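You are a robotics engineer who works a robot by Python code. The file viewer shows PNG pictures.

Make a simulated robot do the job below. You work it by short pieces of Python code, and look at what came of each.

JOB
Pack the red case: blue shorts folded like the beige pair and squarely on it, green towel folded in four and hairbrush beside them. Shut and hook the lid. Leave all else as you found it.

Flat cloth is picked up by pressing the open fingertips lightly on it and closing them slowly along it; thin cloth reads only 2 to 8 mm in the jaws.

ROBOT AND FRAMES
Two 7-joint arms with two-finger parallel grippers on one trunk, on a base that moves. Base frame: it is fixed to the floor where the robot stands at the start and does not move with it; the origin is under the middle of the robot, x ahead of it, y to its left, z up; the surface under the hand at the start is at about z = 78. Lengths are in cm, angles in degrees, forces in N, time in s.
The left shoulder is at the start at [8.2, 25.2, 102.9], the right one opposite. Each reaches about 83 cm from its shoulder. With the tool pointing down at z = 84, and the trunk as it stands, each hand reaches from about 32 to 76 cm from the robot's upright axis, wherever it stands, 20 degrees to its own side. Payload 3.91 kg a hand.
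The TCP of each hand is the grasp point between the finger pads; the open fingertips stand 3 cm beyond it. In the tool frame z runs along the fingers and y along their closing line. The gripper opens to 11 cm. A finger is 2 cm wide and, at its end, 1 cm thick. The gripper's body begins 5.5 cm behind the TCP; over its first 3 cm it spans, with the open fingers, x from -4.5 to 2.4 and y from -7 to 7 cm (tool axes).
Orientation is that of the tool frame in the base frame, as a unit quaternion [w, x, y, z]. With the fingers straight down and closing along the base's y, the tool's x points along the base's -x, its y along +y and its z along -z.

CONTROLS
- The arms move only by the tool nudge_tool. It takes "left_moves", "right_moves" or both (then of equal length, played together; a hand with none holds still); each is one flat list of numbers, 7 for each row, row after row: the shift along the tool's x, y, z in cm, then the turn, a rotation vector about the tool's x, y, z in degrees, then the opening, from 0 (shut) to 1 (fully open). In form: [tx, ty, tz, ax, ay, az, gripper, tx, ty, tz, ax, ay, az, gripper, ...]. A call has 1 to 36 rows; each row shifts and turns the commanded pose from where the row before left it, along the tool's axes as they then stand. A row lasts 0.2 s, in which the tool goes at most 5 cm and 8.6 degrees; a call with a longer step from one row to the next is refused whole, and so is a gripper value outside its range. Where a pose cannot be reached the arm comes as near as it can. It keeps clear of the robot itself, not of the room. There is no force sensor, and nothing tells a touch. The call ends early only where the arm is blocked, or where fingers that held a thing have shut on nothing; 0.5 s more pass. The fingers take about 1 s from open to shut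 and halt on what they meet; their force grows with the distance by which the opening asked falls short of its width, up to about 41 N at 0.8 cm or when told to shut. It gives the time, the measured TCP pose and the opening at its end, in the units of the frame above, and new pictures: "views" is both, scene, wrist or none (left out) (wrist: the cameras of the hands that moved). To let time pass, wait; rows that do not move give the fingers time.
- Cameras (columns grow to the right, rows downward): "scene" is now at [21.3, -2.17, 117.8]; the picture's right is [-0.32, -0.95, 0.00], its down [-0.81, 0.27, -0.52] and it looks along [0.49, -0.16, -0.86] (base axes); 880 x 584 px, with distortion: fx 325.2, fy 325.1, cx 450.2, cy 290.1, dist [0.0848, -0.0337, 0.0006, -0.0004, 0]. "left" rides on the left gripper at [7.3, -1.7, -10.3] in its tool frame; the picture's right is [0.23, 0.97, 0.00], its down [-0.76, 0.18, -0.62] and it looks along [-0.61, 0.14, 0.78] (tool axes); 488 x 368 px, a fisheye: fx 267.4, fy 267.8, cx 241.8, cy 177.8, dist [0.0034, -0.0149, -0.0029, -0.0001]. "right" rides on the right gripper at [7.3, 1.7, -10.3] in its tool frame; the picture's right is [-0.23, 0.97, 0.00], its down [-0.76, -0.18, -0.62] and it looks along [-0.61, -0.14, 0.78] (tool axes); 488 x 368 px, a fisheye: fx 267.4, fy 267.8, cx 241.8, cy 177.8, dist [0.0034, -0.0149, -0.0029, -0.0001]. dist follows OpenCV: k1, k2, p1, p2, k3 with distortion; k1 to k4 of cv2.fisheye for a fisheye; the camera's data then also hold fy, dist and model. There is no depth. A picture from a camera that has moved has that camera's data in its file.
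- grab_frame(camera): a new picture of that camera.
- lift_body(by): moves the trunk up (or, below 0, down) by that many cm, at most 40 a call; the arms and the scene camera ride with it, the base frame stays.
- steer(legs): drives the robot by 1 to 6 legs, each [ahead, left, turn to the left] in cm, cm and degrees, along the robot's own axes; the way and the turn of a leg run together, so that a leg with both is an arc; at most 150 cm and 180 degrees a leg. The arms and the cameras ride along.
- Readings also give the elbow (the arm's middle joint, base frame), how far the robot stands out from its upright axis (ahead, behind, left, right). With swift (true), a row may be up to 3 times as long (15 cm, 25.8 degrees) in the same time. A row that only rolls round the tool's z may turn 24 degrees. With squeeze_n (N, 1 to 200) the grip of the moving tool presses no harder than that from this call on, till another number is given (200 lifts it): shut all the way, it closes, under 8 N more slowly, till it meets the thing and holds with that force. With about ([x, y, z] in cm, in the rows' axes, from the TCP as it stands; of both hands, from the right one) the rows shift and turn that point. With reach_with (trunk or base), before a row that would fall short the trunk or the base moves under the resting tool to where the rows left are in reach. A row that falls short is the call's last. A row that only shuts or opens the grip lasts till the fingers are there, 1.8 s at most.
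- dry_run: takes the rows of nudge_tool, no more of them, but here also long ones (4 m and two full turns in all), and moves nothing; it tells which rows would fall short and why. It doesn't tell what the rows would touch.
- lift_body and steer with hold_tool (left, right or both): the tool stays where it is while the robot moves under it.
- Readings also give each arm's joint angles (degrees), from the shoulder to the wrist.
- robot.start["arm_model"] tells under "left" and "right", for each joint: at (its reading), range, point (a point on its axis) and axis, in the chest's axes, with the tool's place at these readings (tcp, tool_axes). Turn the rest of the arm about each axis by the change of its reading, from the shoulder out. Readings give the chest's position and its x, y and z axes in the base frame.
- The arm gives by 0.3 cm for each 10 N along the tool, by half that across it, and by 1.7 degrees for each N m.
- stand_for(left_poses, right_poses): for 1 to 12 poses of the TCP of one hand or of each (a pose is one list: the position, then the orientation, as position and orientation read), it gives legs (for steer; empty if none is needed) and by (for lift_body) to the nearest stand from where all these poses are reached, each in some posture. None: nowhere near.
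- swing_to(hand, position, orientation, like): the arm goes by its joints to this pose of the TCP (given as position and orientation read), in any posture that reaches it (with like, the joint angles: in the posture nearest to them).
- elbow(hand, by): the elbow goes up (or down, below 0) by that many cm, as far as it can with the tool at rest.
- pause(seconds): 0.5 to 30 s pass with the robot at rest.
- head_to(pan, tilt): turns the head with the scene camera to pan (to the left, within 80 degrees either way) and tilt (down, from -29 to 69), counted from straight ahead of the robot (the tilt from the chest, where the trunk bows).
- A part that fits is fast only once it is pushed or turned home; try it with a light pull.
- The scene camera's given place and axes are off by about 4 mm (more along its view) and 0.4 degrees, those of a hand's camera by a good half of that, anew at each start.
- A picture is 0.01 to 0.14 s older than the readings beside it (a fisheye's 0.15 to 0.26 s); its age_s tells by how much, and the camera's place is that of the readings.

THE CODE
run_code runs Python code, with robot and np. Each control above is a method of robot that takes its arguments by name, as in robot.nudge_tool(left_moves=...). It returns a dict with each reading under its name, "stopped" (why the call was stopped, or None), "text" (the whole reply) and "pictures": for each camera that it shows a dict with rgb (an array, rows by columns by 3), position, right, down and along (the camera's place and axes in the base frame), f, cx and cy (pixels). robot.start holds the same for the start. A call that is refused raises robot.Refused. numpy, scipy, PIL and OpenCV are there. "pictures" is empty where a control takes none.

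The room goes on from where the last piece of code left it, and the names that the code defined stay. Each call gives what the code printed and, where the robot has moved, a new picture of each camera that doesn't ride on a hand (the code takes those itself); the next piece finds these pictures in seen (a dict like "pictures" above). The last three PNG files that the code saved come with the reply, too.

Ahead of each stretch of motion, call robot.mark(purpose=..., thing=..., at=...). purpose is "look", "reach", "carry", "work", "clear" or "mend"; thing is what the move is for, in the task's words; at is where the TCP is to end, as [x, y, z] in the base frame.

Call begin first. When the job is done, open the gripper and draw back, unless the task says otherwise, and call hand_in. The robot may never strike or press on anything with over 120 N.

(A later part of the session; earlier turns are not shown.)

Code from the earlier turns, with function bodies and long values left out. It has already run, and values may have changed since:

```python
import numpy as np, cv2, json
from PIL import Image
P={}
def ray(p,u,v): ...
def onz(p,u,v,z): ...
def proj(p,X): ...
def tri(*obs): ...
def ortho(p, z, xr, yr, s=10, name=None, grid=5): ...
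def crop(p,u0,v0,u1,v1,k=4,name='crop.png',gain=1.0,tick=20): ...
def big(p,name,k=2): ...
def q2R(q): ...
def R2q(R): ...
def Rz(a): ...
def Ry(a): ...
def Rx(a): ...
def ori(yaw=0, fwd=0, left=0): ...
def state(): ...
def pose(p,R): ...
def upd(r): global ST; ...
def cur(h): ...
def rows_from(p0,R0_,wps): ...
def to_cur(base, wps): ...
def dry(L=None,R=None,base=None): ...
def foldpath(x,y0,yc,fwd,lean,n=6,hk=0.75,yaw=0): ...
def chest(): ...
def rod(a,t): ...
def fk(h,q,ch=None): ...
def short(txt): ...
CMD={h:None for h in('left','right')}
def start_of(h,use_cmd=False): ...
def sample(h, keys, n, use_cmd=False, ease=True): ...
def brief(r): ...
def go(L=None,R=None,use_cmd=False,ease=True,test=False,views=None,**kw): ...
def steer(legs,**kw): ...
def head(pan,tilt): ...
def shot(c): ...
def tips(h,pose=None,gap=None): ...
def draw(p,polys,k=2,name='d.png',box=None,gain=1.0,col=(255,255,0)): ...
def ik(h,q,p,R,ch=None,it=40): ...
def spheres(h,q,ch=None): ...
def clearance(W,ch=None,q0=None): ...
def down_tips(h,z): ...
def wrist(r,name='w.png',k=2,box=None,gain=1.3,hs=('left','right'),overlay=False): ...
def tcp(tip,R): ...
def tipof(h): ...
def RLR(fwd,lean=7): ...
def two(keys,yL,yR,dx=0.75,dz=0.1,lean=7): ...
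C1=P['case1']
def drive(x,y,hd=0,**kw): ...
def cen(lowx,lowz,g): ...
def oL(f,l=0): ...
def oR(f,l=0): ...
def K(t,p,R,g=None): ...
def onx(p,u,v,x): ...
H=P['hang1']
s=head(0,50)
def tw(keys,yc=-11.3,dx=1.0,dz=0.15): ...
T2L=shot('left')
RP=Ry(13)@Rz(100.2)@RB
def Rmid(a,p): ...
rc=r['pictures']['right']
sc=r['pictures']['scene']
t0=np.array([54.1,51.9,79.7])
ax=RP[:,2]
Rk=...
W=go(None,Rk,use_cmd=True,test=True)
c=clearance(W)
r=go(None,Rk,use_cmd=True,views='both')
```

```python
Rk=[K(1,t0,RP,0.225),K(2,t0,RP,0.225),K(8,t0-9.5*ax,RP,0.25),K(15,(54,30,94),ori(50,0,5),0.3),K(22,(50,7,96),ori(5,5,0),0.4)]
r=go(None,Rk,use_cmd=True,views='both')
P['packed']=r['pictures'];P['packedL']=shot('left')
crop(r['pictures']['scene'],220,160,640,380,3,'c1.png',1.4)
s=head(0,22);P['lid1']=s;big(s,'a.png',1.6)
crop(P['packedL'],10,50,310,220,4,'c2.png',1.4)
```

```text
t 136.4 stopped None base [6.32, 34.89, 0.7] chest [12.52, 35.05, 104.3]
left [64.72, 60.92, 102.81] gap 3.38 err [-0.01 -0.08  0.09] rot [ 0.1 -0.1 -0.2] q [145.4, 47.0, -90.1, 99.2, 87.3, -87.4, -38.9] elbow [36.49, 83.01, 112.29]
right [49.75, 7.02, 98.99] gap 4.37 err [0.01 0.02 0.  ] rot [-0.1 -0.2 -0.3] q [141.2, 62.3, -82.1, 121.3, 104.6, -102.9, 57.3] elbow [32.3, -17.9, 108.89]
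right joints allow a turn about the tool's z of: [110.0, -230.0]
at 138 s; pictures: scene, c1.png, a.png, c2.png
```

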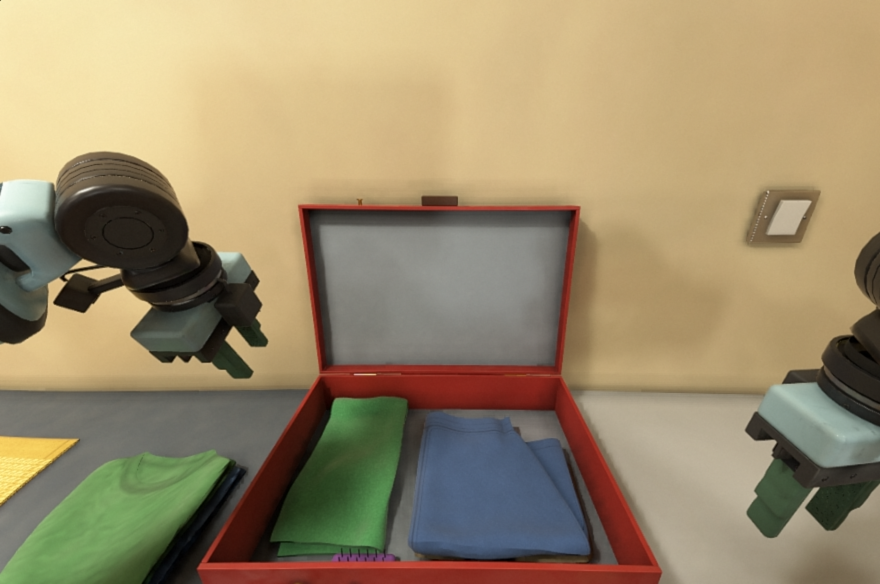

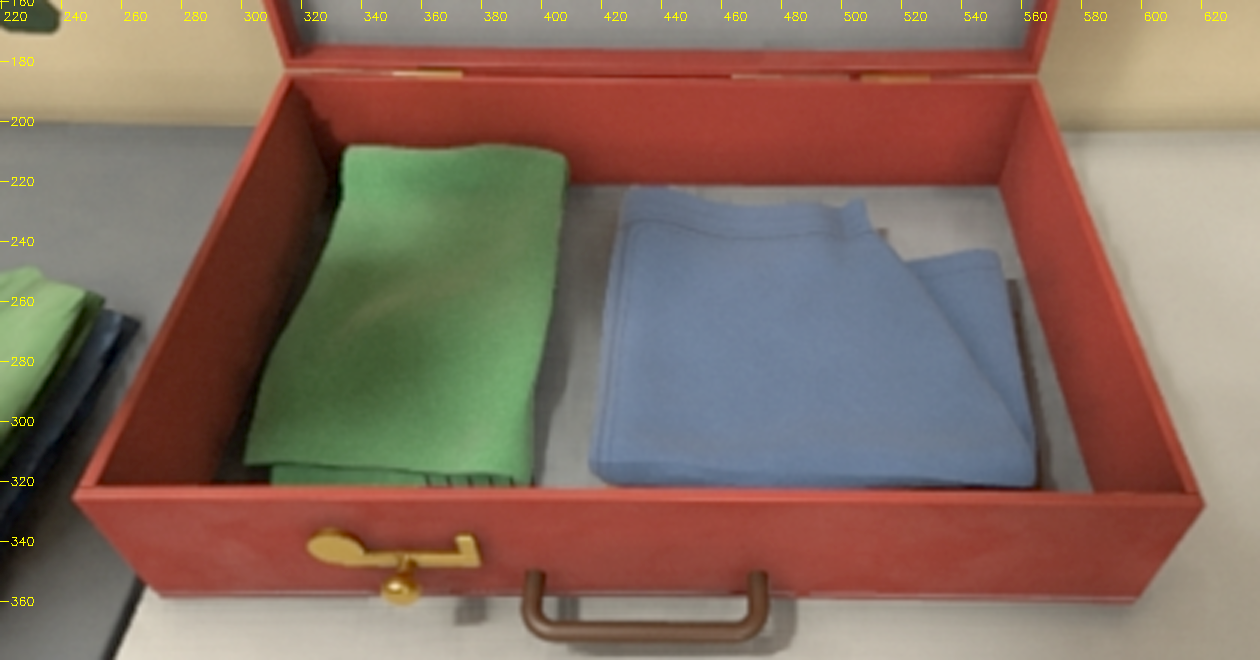

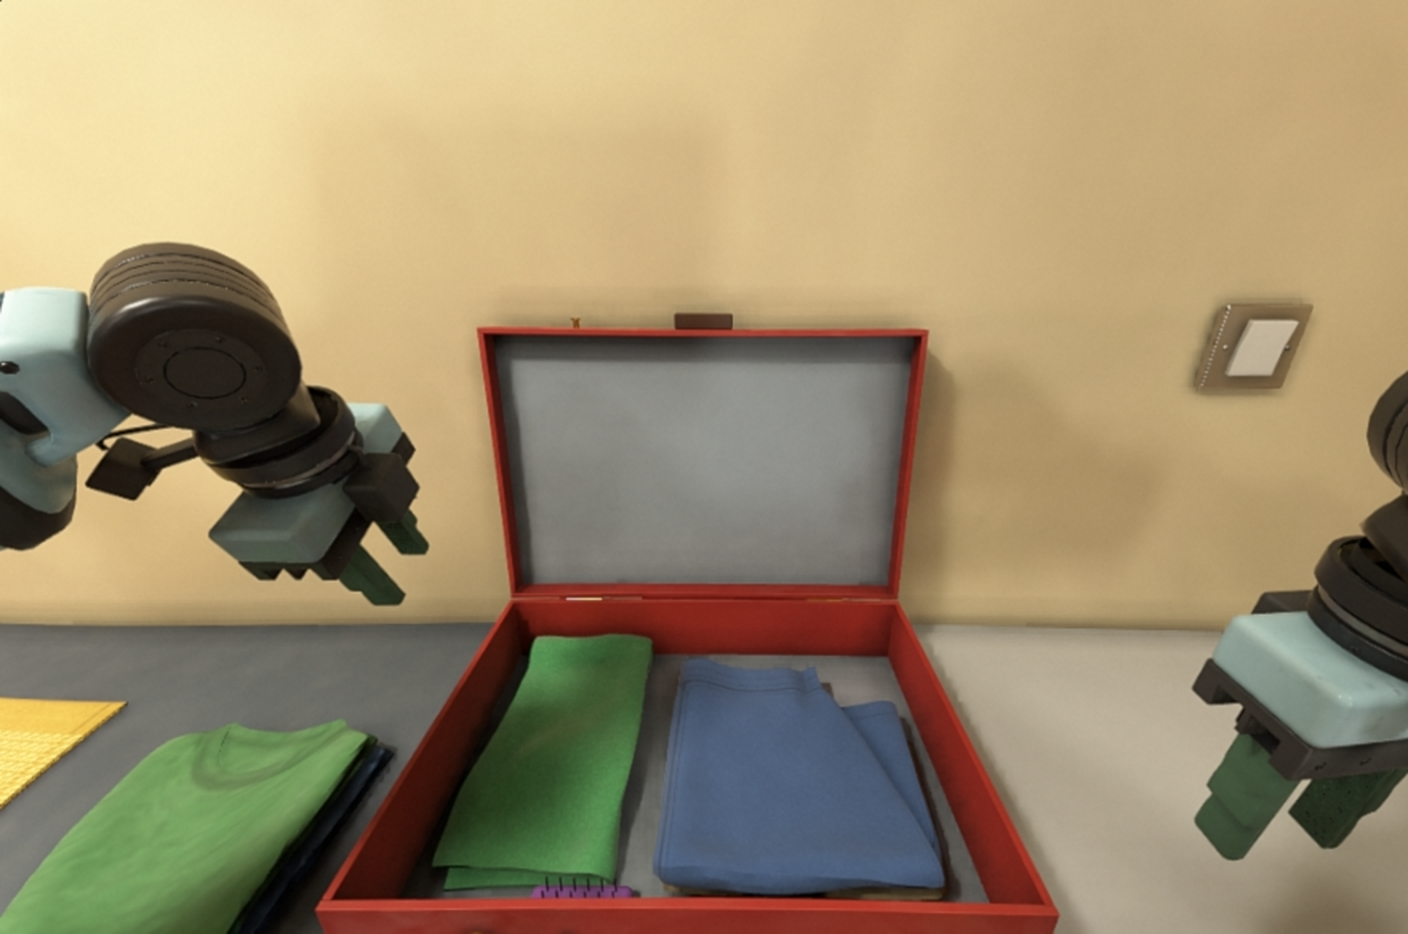

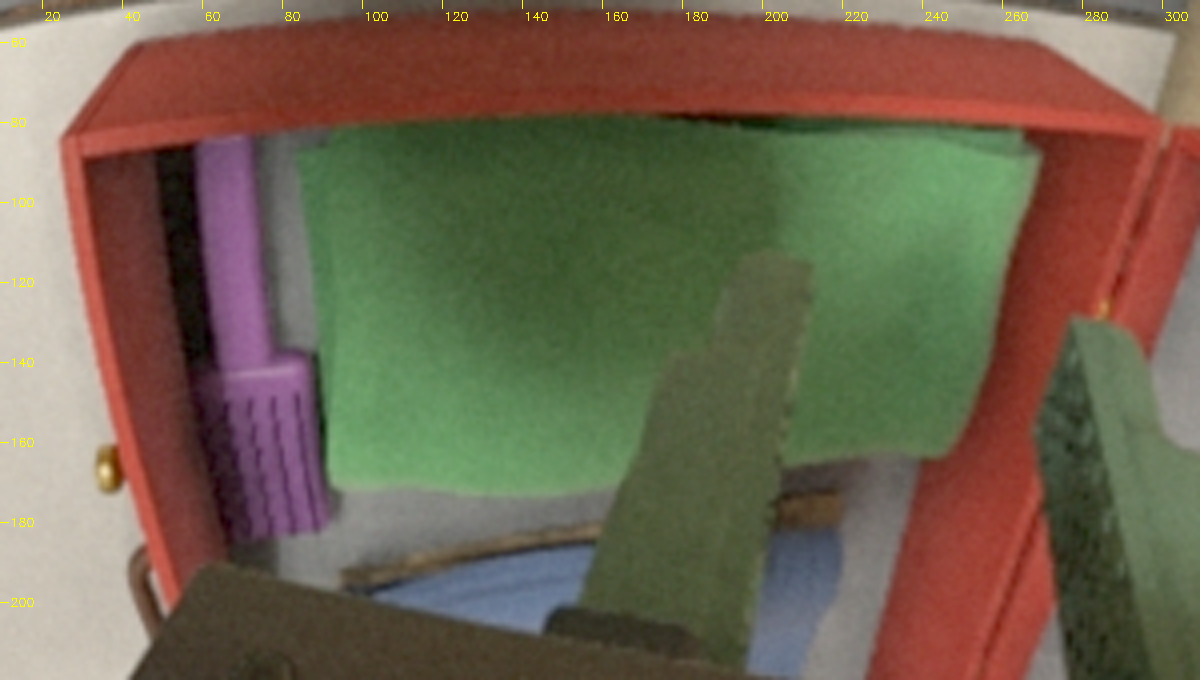

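```python
L1=P['lid1']
crop(L1,290,185,590,225,5,'c1.png',1.2)
crop(L1,260,360,620,584,4,'c2.png',1.3)
print('TL',tri((L1,298.5,205),(H,214,83),(T2L,489,123)),'TR',tri((L1,580,206.5),(H,448.5,87)))
print('tab L',tri((L1,421.5,196),(H,318.5,75.5)),'tab R',tri((L1,458,196.5),(H,349.5,76.5)))
print('hingeL',tri((L1,319.5,375),(P['packed']['scene'],315,183),(P['packedL'],300,82),(C1,226,129)),'hingeR',tri((L1,562,376),(C1,503,116),(H,450,236)))
for x in (83,84,85): print(x,onx(L1,421.5,196,x).round(2),onx(L1,458,196.5,x).round(2),onx(L1,440,205.5,x).round(2),onx(L1,359.5,198.5,x).round(2))
print('wall',onz(L1,650,391,78),onz(L1,200,391,78))
print('fold',tri((L1,408,400),(P['packedL'],247,164)),tri((L1,335,398),(P['packedL'],270,87)))
```

```text
TL (array([ 83.42,  60.13, 116.47]), [0.08, 0.17, 0.24]) TR (array([ 83.88,  15.68, 116.27]), [0.01, 0.01])
tab L (array([ 85.51,  40.95, 117.77]), [0.01, 0.01]) tab R (array([ 85.42,  34.97, 117.72]), [0.01, 0.01])
hingeL (array([80.57, 60.18, 86.36]), [0.21, 0.06, 0.33, 0.07]) hingeR (array([81.39, 15.49, 85.72]), [0.13, 0.27, 0.17])
83 [ 83.    40.69 118.04] [ 83.    34.99 117.99] [ 83.    37.82 116.62] [ 83.    50.39 117.58]
84 [ 84.    40.79 117.94] [ 84.    34.98 117.88] [ 84.    37.86 116.49] [ 84.    50.68 117.47]
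85 [ 85.    40.89 117.83] [ 85.    34.97 117.77] [ 85.    37.91 116.36] [ 85.    50.96 117.35]
wall [87.60259684 -5.29775568 78.        ] [86.41816245 88.00715536 78.        ]
fold (array([79.58, 43.93, 81.74]), [0.4, 0.4]) (array([79.53, 57.47, 82.08]), [0.27, 0.27])
at 138 s; pictures: c1.png, c2.png
```

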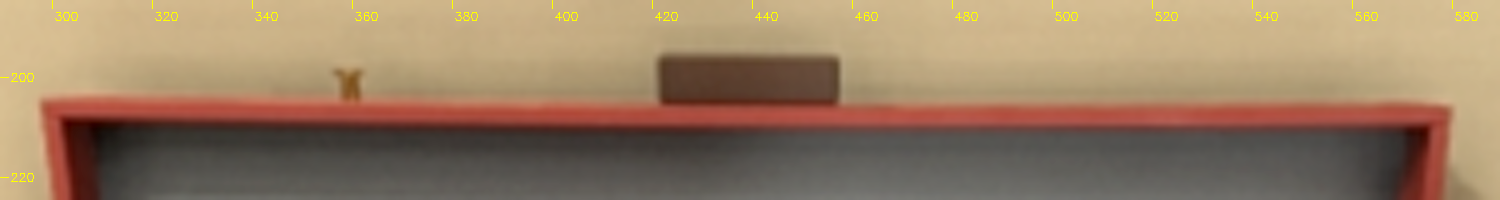

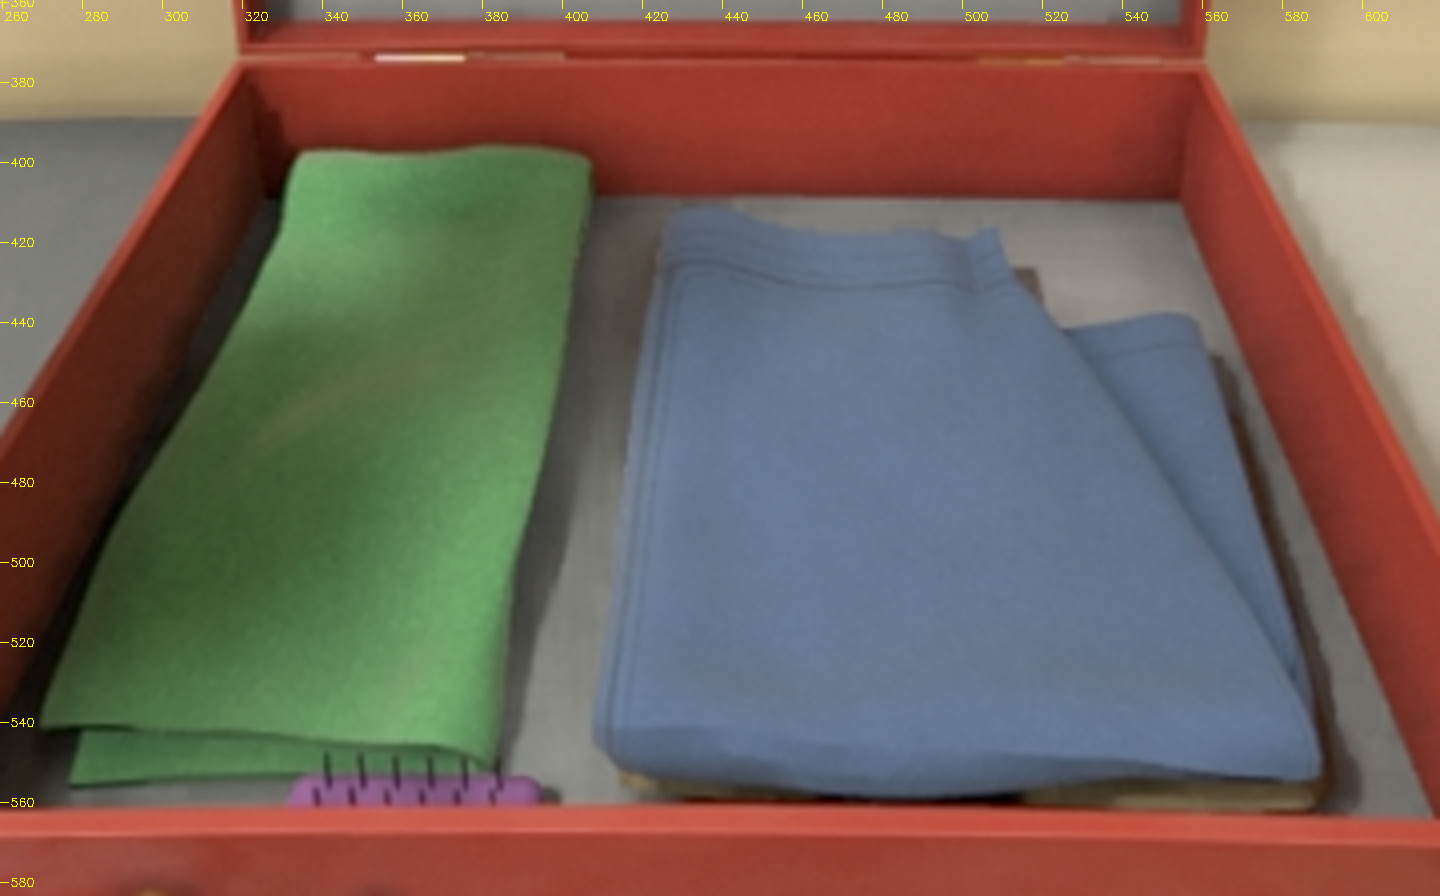

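```python
def UN(phi):
    a=np.radians(phi);return np.array([np.sin(a),0,-np.cos(a)]),np.array([np.cos(a),0,np.sin(a)])
u,n=UN(58)
far=np.array([86.15,38,117.4]);cL=far-1.9*n
print(dry([(tcp(cL-6*u,oL(58)),oL(58),.35),(tcp(cL+.6*u,oL(58)),oL(58),.35)],None))
Lk=[K(7,(70,48,112),oL(44),0.33),K(14,cL-5*u,oL(58),0.345)]
W=go(Lk,None,test=True)
robot.mark(purpose='reach',thing='lid',at=[float(x) for x in tcp(cL,oL(58))])
r=go(Lk,None,views='both');P['lid2']=r['pictures']
lc=r['pictures']['left']
draw(lc,tips('left')+[t+5*u for t in tips('left')],3,'w.png',None,1.2)
```

```text
every row is in reach
left max step 3.34 2.7
every row is in reach
t 140.9 stopped None base [6.32, 34.89, 0.7] chest [12.55, 35.08, 104.18]
left [78.46, 38.01, 120.06] gap 3.69 err [0.1  0.01 0.03] rot [0.1 0.2 0.2] q [152.9, 2.6, -88.9, 52.8, 66.8, -72.3, -36.9] elbow [43.01, 59.28, 119.21]
right [49.74, 7.06, 98.97] gap 4.37 err [ 0.    0.06 -0.02] rot [-0.1 -0.1 -0.2] q [141.3, 62.3, -82.0, 121.3, 104.8, -103.0, 57.3] elbow [32.28, -17.9, 108.81]
left joints allow a turn about the tool's z of: [130.0, -230.0]
at 141 s; pictures: scene, w.png
```

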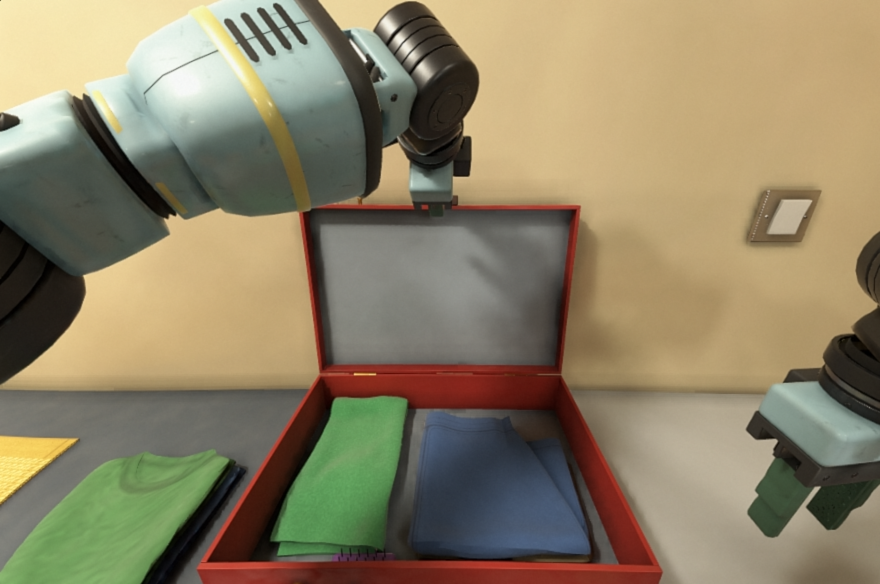

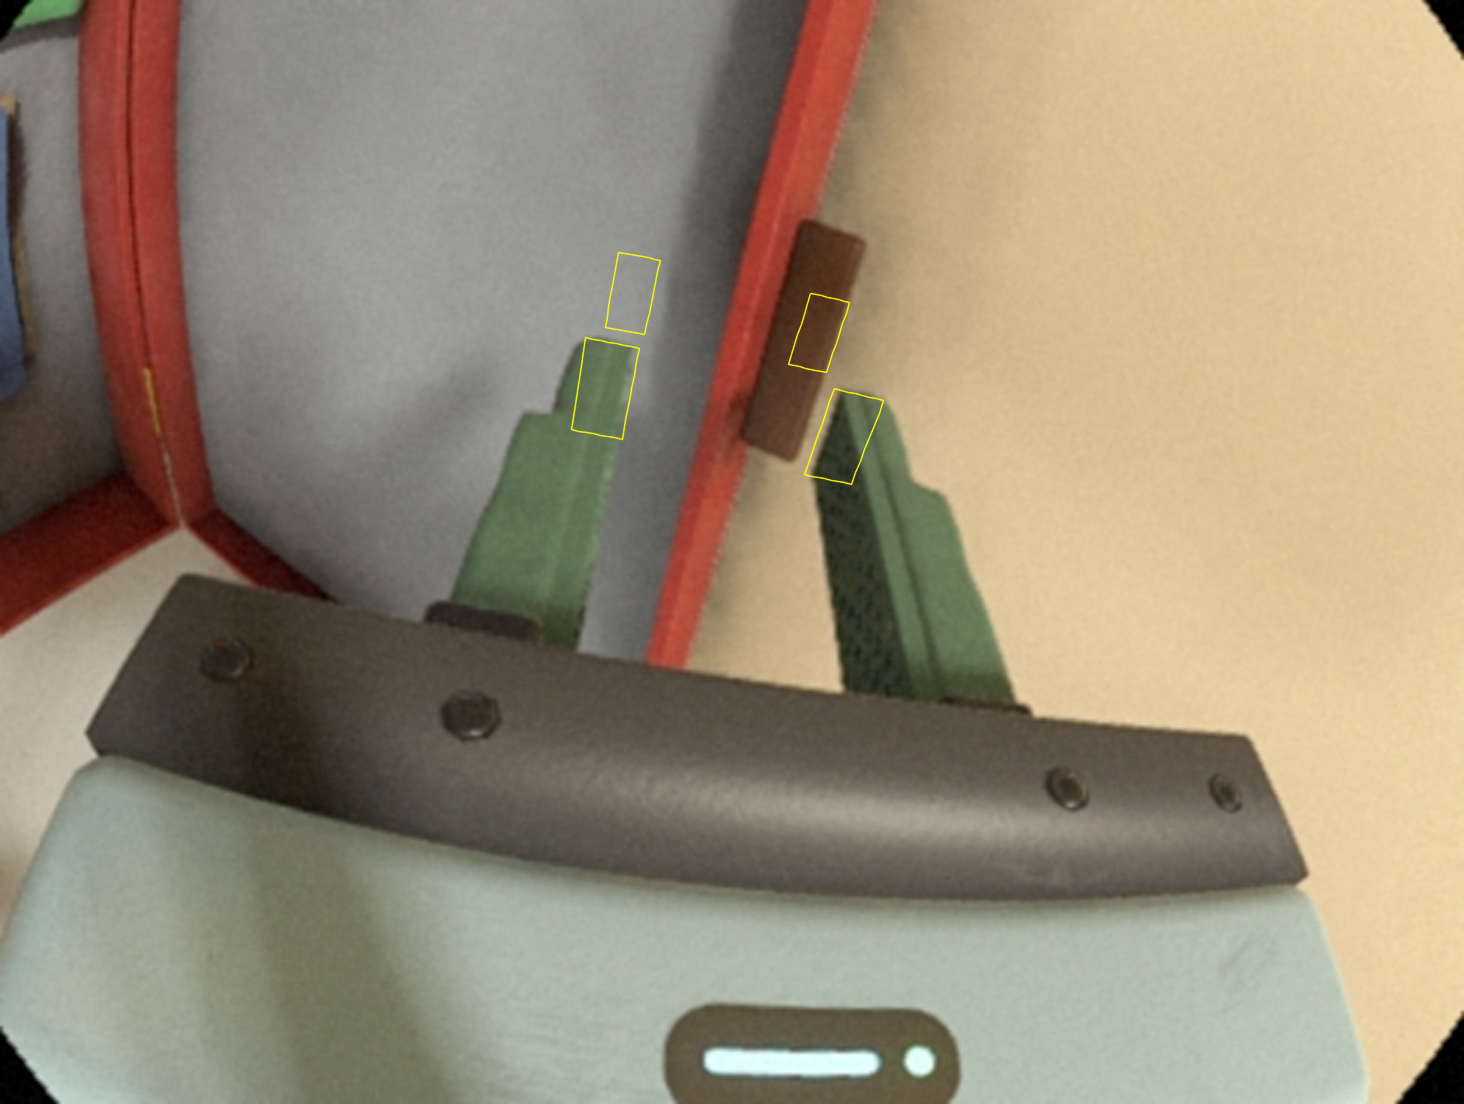

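```python
crop(lc,220,50,320,170,9,'c1.png',1.3,tick=10)
from scipy.optimize import least_squares
def fitbar(p,uv1,uv2,w,x0):
    f=lambda v:(proj(p,[[v[0],v[1]+w/2,v[2]],[v[0],v[1]-w/2,v[2]]])-np.array([uv1,uv2])).ravel()
    s=least_squares(f,x0);return s.x.round(2),s.fun.round(1)
print('top',fitbar(lc,(288,80),(264.5,154),5.98,[85,38,118]))
print('base',fitbar(lc,(268,73),(247.5,145.5),5.98,[85,38,117]))
print('hinge R',tri((lc,59,174),(P['lid2']['scene'],562,376)), onx(lc,59,174,81.3))
print(tipof('left'),lc['position'])
```

```text
top (array([ 85.41,  37.99, 118.61]), array([ 0.4,  0.1, -0.5, -0.2]))
base (array([ 85.51,  37.88, 117.05]), array([ 0.2,  0.1, -0.3, -0.1]))
hinge R (array([81.49, 15.23, 85.75]), [0.21, 0.21]) [81.3        15.63207717 86.58623123]
[ 80.99971891  38.02152907 118.46322358] [ 68.84  45.37 124.08]
at 141 s; pictures: c1.png
```

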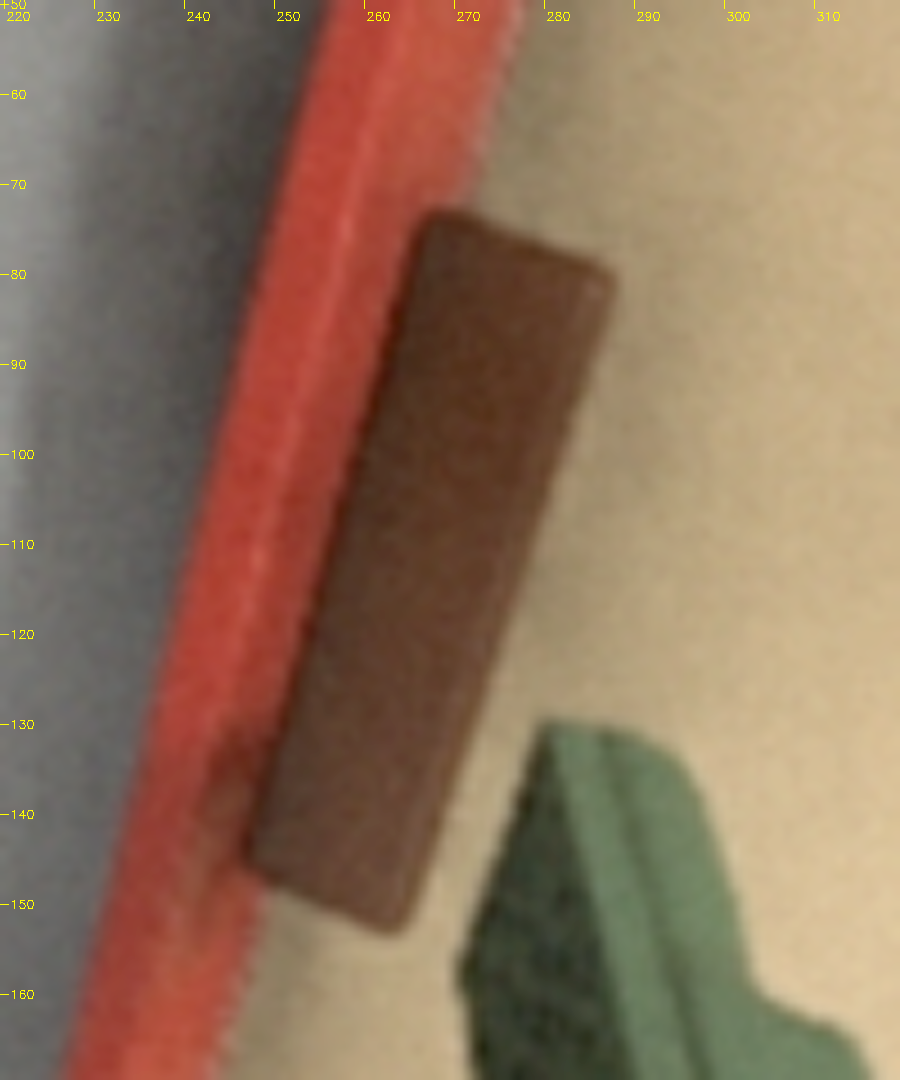

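```python
print('wall',onz(P['packedL'],303,58,78.2),onz(P['lay1']['left'],420,160,78.2))
def lidpt(th,e1,e2,hz=86.85,hx=81.2):
    a=np.radians(th);return np.array([hx-e1*np.cos(a)+e2*np.sin(a),38.0,hz+e1*np.sin(a)+e2*np.cos(a)])
def hooked(th,d,g,phi=58,press=0.0):
    u,n=UN(phi);return lidpt(th,31.95,1.85)+d*u-(g/2+press)*n
def resting(th,s,g,phi,hz=86.85):
    u,n=UN(phi);al=phi+th-90
    return lidpt(th,29.85 if al>0 else 30.4,0,hz)+s*u+g/2*n
print(lidpt(95,31.95,1.85),hooked(95,.6,3.7)+1.85*n,hooked(82,1.4,3.7),resting(76,1.9,3.6,58),hooked(76,1.4,3.6))
robot.mark(purpose='work',thing='lid',at=[float(x) for x in tcp(resting(70,2,3.6,56),oL(58))])
Lk=[K(5,hooked(95,0.1,3.7,press=-0.55),oL(58)),K(8,hooked(95,0.6,3.7,press=0.08),oL(58)),K(11,hooked(91,0.9,3.7,press=0.08),oL(58)),K(14,hooked(85,1.4,3.7,press=0.05),oL(58))]
W=go(Lk,None,use_cmd=True,test=True)
r=go(Lk,None,use_cmd=True,views='both')
draw(r['pictures']['left'],[],3,'w.png',(80,0,420,250),1.2)
```

```text
wall [87.18996731 61.46122082 78.2       ] [87.8411627   4.63823766 78.2       ]
[ 85.82758617  38.         118.51718248] [ 86.33641503  38.         118.19923092] [ 78.79233205  38.         116.43575909] [ 76.54377747  38.         116.3329674 ] [ 75.49905519  38.         116.03013042]
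left max step 1.29 0.0
every row is in reach
t 144.2 stopped None base [6.32, 34.89, 0.7] chest [12.51, 35.05, 104.23]
left [77.82, 37.99, 118.46] gap 3.76 err [-0.07 -0.01  0.38] rot [-0.1 -0.3  0.3] q [152.4, 5.1, -90.7, 59.2, 65.6, -71.9, -32.2] elbow [43.21, 60.79, 119.01]
right [49.71, 7.02, 98.96] gap 4.37 err [-0.03  0.02 -0.03] rot [-0.1 -0.1 -0.2] q [141.2, 62.3, -82.1, 121.3, 104.7, -103.0, 57.2] elbow [32.3, -17.89, 108.9]
left joints allow a turn about the tool's z of: [140.0, -230.0]
at 144 s; pictures: scene, w.png
```

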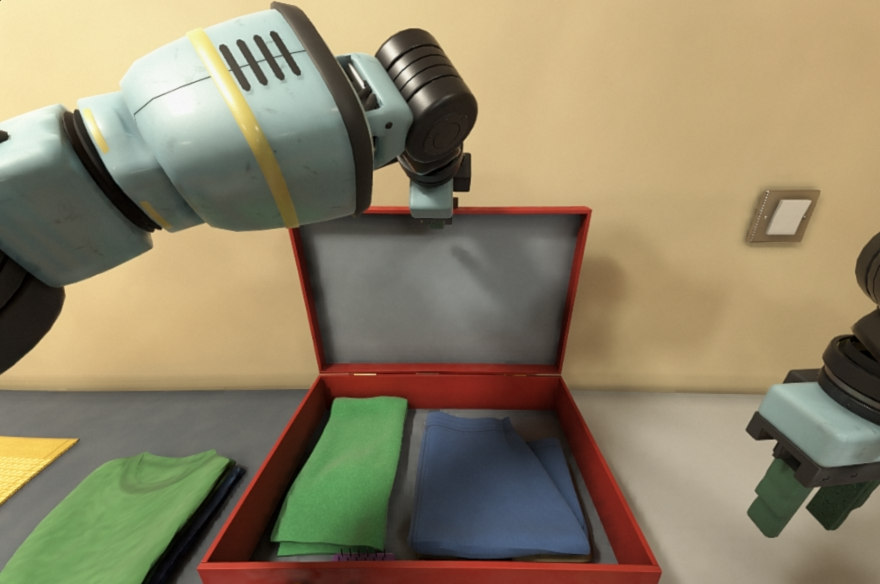

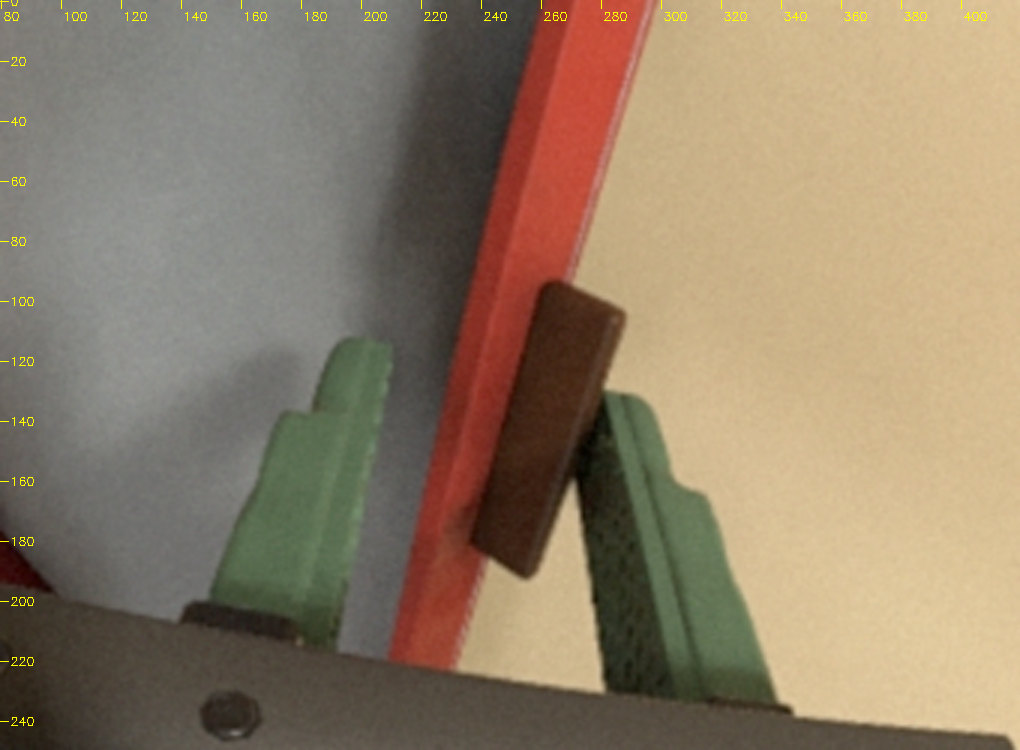

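```python
lc=r['pictures']['left']
T,res=fitbar(lc,(287.5,104),(256,192.5),5.98,[81,38,118]);print('top',T,res)
Bs,res=fitbar(lc,(261,93),(236,179),5.98,[81,38,117]);print('base',Bs,res)
print('far tip',tipof('left')+1.88*n,'near tip',tipof('left')-1.88*n)
sc=r['pictures']['scene'];d=ray(sc,591.5,207.5);o=sc['position'];X=o+d*(15.6-o[1])/d[1];print('corner',X)
for th in (85,86,87,88): print(th,lidpt(th,31.95,1.85).round(2))
```

```text
top [ 80.42  37.96 118.79] [-0.1 -0.   0.1  0. ]
base [ 80.78  37.78 117.11] [-0.1 -0.   0.1  0. ]
far tip [ 81.3679428   38.00196144 118.47676532] near tip [ 79.37544637  38.00196144 115.28810448]
corner [ 79.50734027  15.6        116.64475559]
85 [ 80.26  38.   118.84]
86 [ 80.82  38.   118.85]
87 [ 81.38  38.   118.85]
88 [ 81.93  38.   118.85]
at 144 s; pictures: none, as the robot has not moved
```

```python
Lk=[K(1,hooked(84.5,1.1,3.7,press=-0.12),oL(58)),K(4,hooked(79,1.3,3.7,press=-0.15),oL(57))]
for t,th,ph in((7,71,55),(10,62,52),(13,53,49),(17,44,47)):
    Lk.append(K(t,resting(th,2.0,3.7,ph,86.85-0.3*(85-th)/85),oL(ph)))
W=go(Lk,None,use_cmd=True,test=True);print(clearance(W)[0])
robot.mark(purpose='work',thing='lid',at=[float(x) for x in Lk[-1][1]])
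r=go(Lk,None,use_cmd=True,views='both')
draw(r['pictures']['left'],[],3,'w.png',(80,0,420,250),1.2)
```

```text
left max step 1.61 1.0
every row is in reach
[24.3 24.1 23.7 23.4 23.2 22.9 22.6 22.3 21.9 21.6 21.3 21.  20.8 20.3
 19.9 19.6 19.5]
t 148.0 stopped None base [6.32, 34.89, 0.7] chest [12.54, 35.05, 104.28]
left [60.34, 38.05, 109.56] gap 3.72 err [0.08 0.05 0.08] rot [-0.4 -0.1 -0. ] q [150.1, 18.3, -84.6, 104.6, 70.5, -92.6, -5.7] elbow [42.7, 68.42, 117.71]
right [49.75, 7.04, 98.96] gap 4.37 err [ 0.01  0.04 -0.03] rot [-0.1 -0.1 -0.2] q [141.2, 62.3, -82.1, 121.3, 104.7, -102.9, 57.2] elbow [32.3, -17.89, 108.9]
left joints allow a turn about the tool's z of: [170.0, -190.0]
at 148 s; pictures: scene, w.png
```

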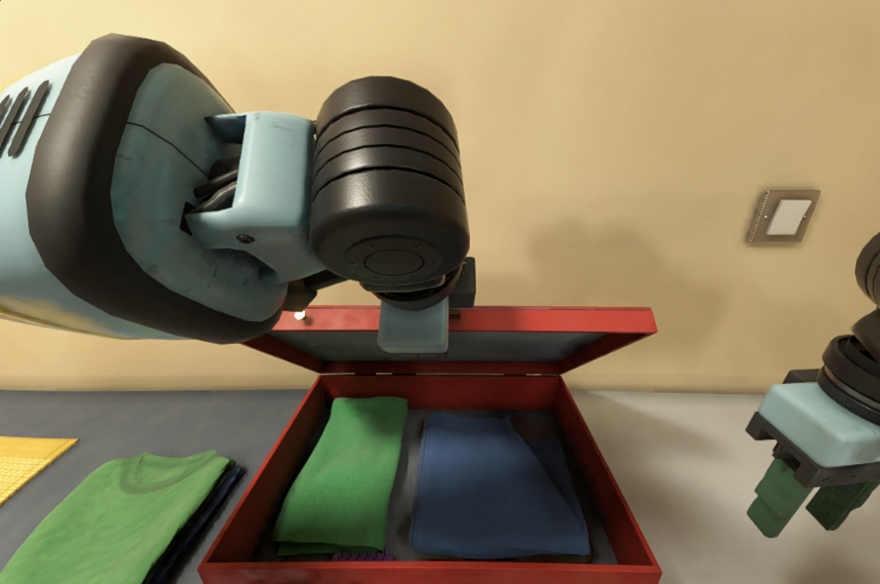

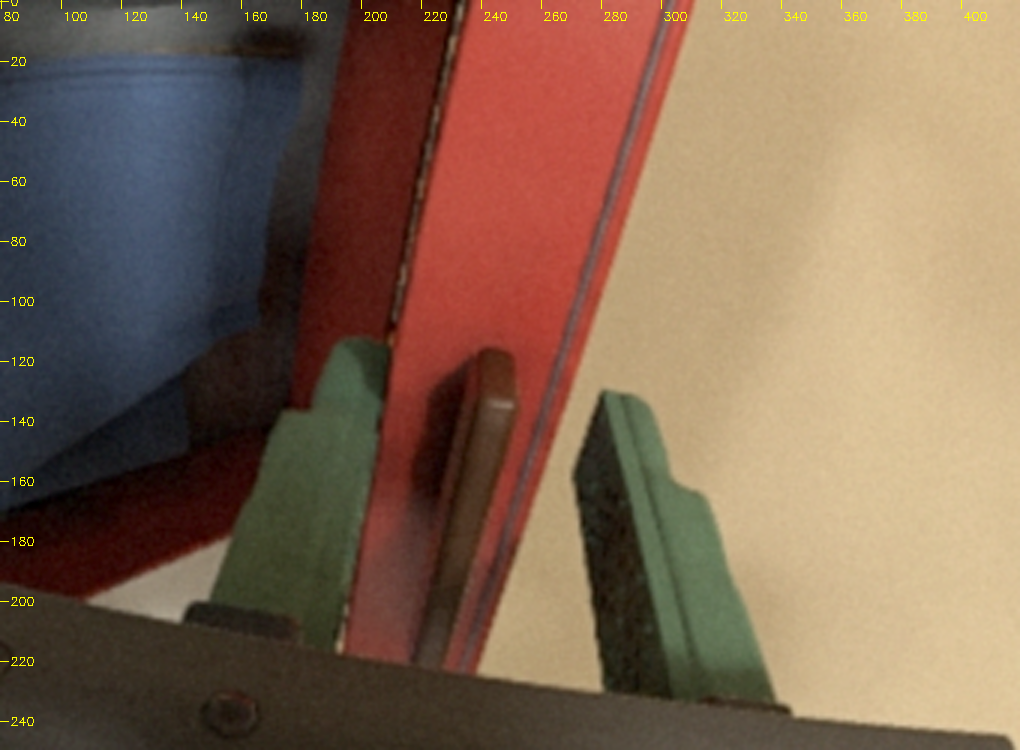

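```python
ok=None
for b in((-3,31,0),(-5,31,0),(-7,31,0),(-5,27,0),(-7,27,0)):
    w=[(tcp(resting(th,2,4,ph,86.6),oL(ph)),oL(ph),.35) for th,ph in((44,47),(30,54),(15,60),(3,62))]
    w+=[(w[-1][0]+[-4,0,0.3],oL(62),.35)]
    Rk_=ori(0,35)
    w+=[(tcp((46,49,85),Rk_),Rk_,.3),(tcp((49,49,82.5),Rk_),Rk_,.3),(tcp((49,52,86),Rk_),Rk_,.3),(tcp((45,52,91),Rk_),Rk_,.3)]
    tx=dry(w,[(cur('right')[0],cur('right')[1],.4)]*0 or None,b);print(b,tx[:260])
```

```text
(-3, 31, 0) every row is in reach
(-5, 31, 0) every row is in reach
(-7, 31, 0) every row is in reach
(-5, 27, 0) every row is in reach
(-7, 27, 0) every row is in reach
at 148 s; pictures: scene
```

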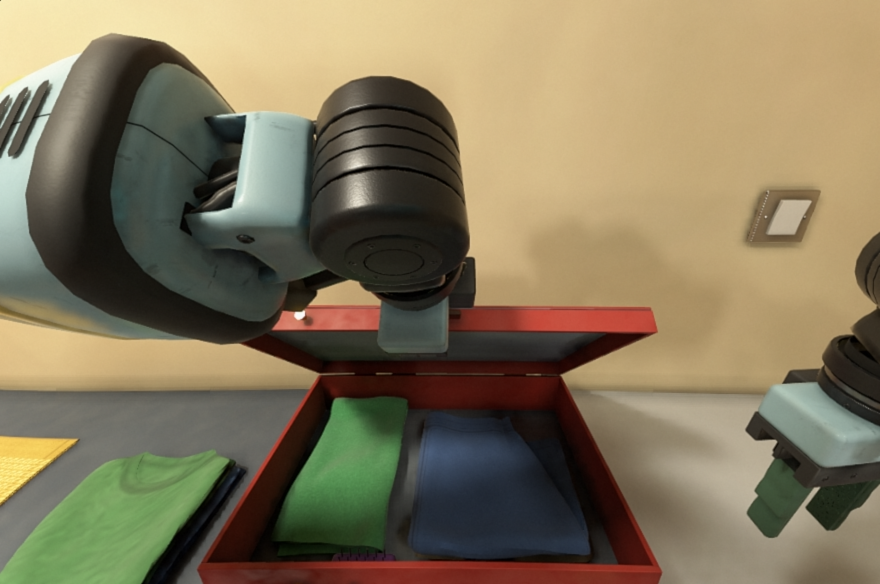

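```python
keep=CMD['left']
r=drive(-7,32,0.7,hold_tool='left')
print(cur('left')[0]-keep[0])
s=head(8,45)
draw(shot('left'),[],3,'w.png',(80,0,420,250),1.2)
```

```text
t 151.2 stopped None base [-7.29, 32.0, 1.3] chest [-0.56, 32.1, 104.18]
left [60.42, 38.17, 109.53] gap 3.72 q [145.1, 15.5, -86.8, 78.6, 66.6, -80.3, -26.3] elbow [31.1, 63.99, 115.02]
right [36.74, 4.15, 98.98] gap 4.37 q [141.3, 62.3, -82.0, 121.3, 104.8, -103.0, 57.3] elbow [19.39, -20.81, 108.8]

[0.16194978 0.17       0.05415082]
at 152 s; pictures: scene, w.png
```

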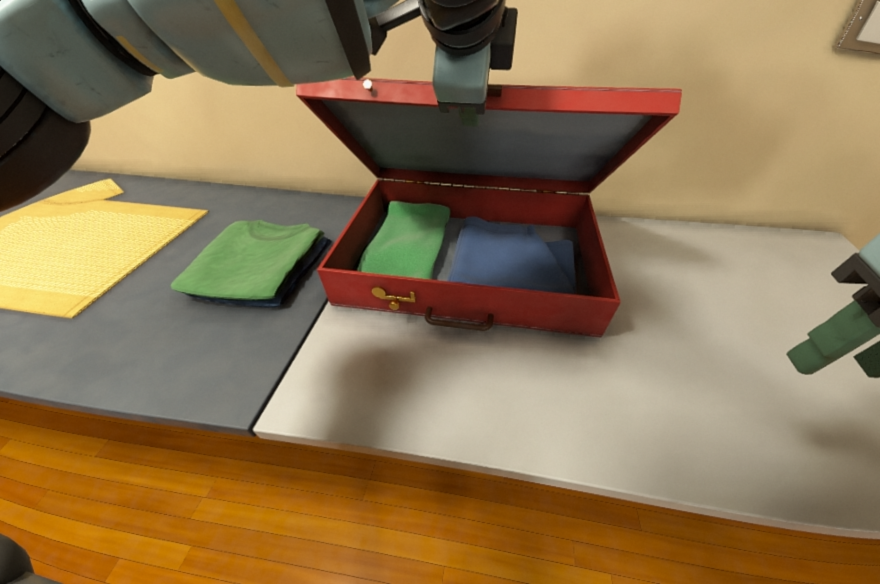

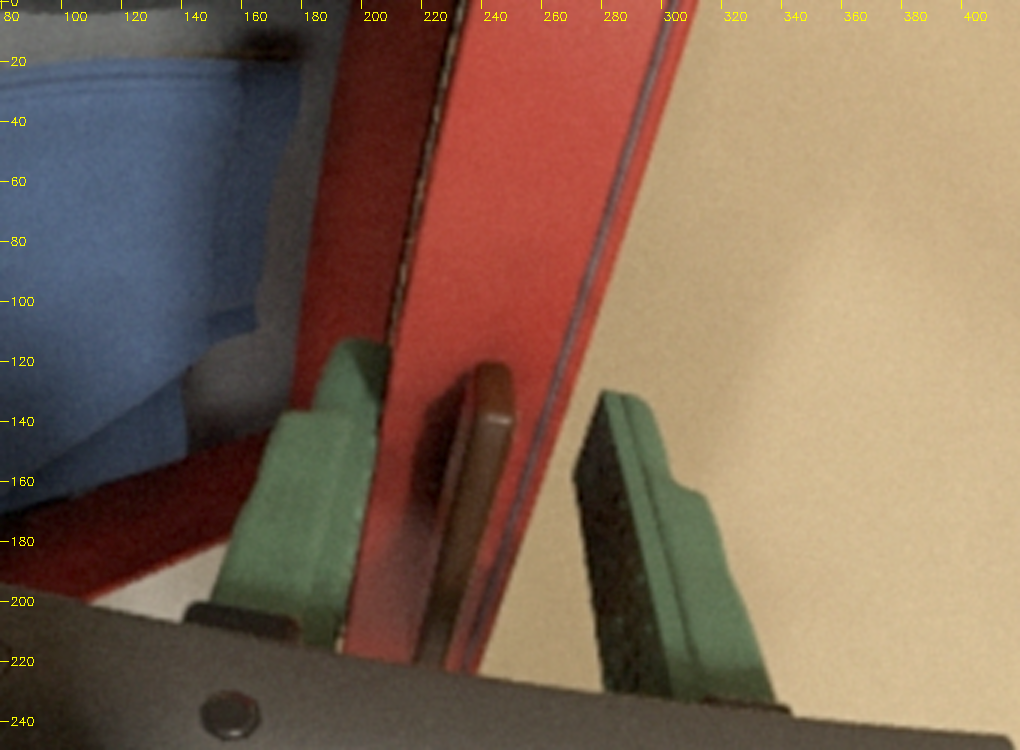

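```python
def rest(th,s,g,ph): return resting(th,s,g,ph,86.55+0.15*th/44)
Lk=[K(4,rest(35,2.0,3.9,51),oL(51),3.9/11),K(8,rest(24,1.9,4.2,57),oL(57),4.2/11),K(12,rest(13,1.7,4.5,63),oL(63),4.5/11),K(18,rest(3.3,1.5,4.6,67),oL(67),4.6/11)]
pe=rest(3.3,1.5,4.6,67)
Lk+=[K(22,pe+[-1.7,0,-0.2],oL(67)),K(26,pe+[-3.6,0,-0.3],oL(67))]
W=go(Lk,None,test=True)
robot.mark(purpose='work',thing='lid',at=[float(x) for x in Lk[-1][1]])
r=go(Lk,None,views='both');P['shut']=r['pictures']
draw(r['pictures']['left'],[],3,'w.png',None,1.2)
```

```text
left max step 1.61 1.5
every row is in reach
t 157.9 stopped None base [-7.28, 32.01, 1.3] chest [-0.51, 32.12, 104.14]
left [46.8, 37.99, 90.67] gap 4.67 err [ 0.03 -0.01 -0.04] rot [ 0.1  0.  -0.2] q [130.2, 22.1, -105.3, 125.0, 22.3, -94.5, 17.1] elbow [32.2, 67.8, 105.61]
right [36.77, 4.17, 98.97] gap 4.37 q [141.4, 62.3, -82.0, 121.3, 104.9, -103.1, 57.3] elbow [19.39, -20.81, 108.8]
left joints allow a turn about the tool's z of: [230.0, -240.0]
at 158 s; pictures: scene, w.png
```

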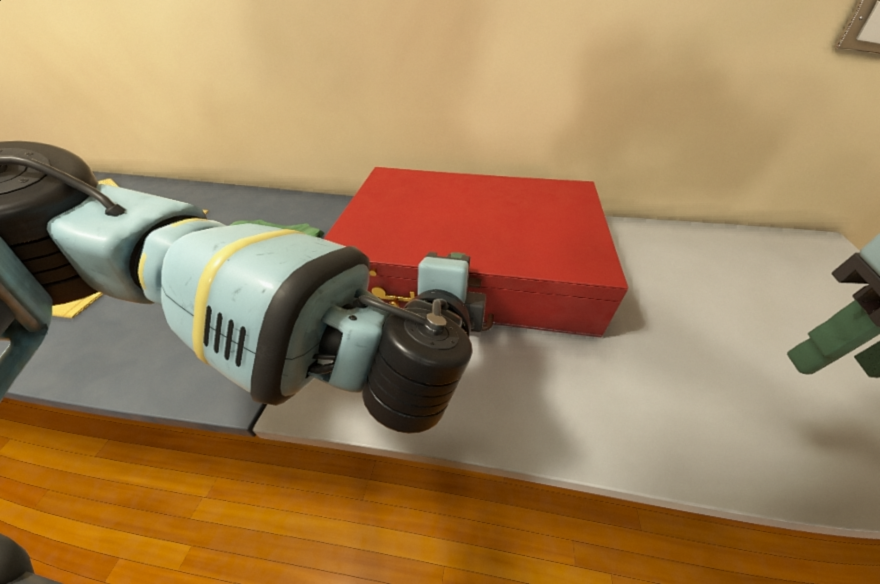

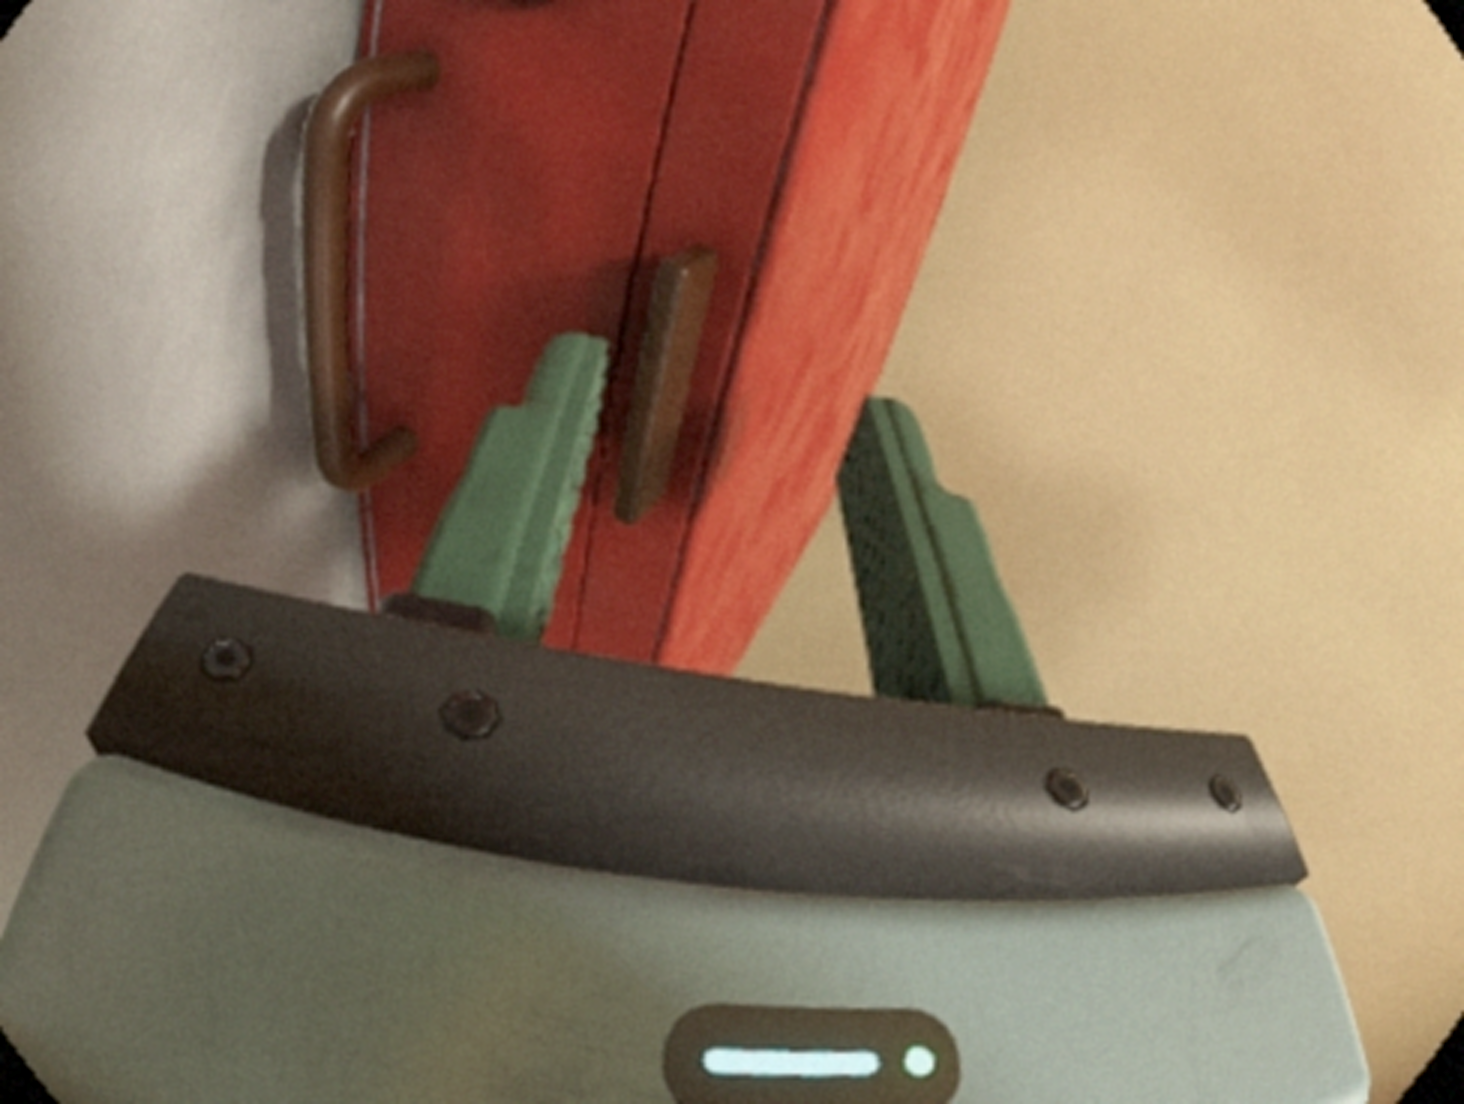

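```python
def front(p,x,yr,zr,s=60,name=None,gain=1.3):
    ys=np.arange(yr[1],yr[0],-1/s);zs=np.arange(zr[1],zr[0],-1/s);Y,Z=np.meshgrid(ys,zs)
    uv=proj(p,np.stack([np.full(Y.size,x),Y.ravel(),Z.ravel()],1)).astype(np.float32)
    im=cv2.remap(p['rgb'],uv[:,0].reshape(Y.shape),uv[:,1].reshape(Y.shape),cv2.INTER_CUBIC)
    im=np.ascontiguousarray((255*(im/255.)**(1/gain)).astype(np.uint8));ov=im.copy()
    for z in range(int(zr[0])+1,int(zr[1])):
        c=int((zr[1]-z)*s);cv2.line(ov,(0,c),(im.shape[1],c),(255,255,255),1)
    for y in range(int(yr[0])+1,int(yr[1])):
        c=int((yr[1]-y)*s);cv2.line(ov,(c,0),(c,im.shape[0]),(255,255,255),1)
    im=cv2.addWeighted(im,.8,ov,.2,0)
    for z in range(int(zr[0])+1,int(zr[1])): cv2.putText(im,str(z),(2,int((zr[1]-z)*s)-2),0,.45,(255,255,0),1)
    for y in range(int(yr[0])+1,int(yr[1])): cv2.putText(im,str(y),(int((yr[1]-y)*s)+2,12),0,.45,(255,255,0),1)
    if name: Image.fromarray(im).save(name)
    return im
RH=ori(0,35,0)
Lk=[K(4,(46.5,39.5,90),ori(-78,62,0),0.38),K(16,(44.8,49.3,86.2),RH,0.3)]
W=go(Lk,None,use_cmd=True,test=True)
robot.mark(purpose='reach',thing='hook',at=[47,49.3,85])
r=go(Lk,None,use_cmd=True,views='both');P['hook0']=r['pictures']
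lc=r['pictures']['left']
draw(lc,[],3,'w.png',(60,0,440,260),1.3)
Image.fromarray(np.hstack([front(lc,50.3,(44,57),(78,91)),front(P['packed']['scene'],50.4,(44,57),(78,91))])).save('f.png')
```

```text
left max step 1.17 6.82
every row is in reach
t 161.6 stopped None base [-7.28, 32.01, 1.3] chest [-0.5, 32.09, 104.24]
left [43.1, 49.34, 88.61] gap 3.46 err [ 0.02  0.04 -0.05] rot [-0.1  0.1  0.2] q [108.0, 43.2, -70.0, 129.9, 51.5, -97.8, 76.4] elbow [25.58, 78.58, 96.89]
right [36.78, 4.16, 98.96] gap 4.37 q [141.2, 62.3, -82.1, 121.3, 104.7, -103.0, 57.3] elbow [19.38, -20.8, 108.9]
left joints allow a turn about the tool's z of: [270.0, -110.0]
at 162 s; pictures: scene, w.png, f.png
```

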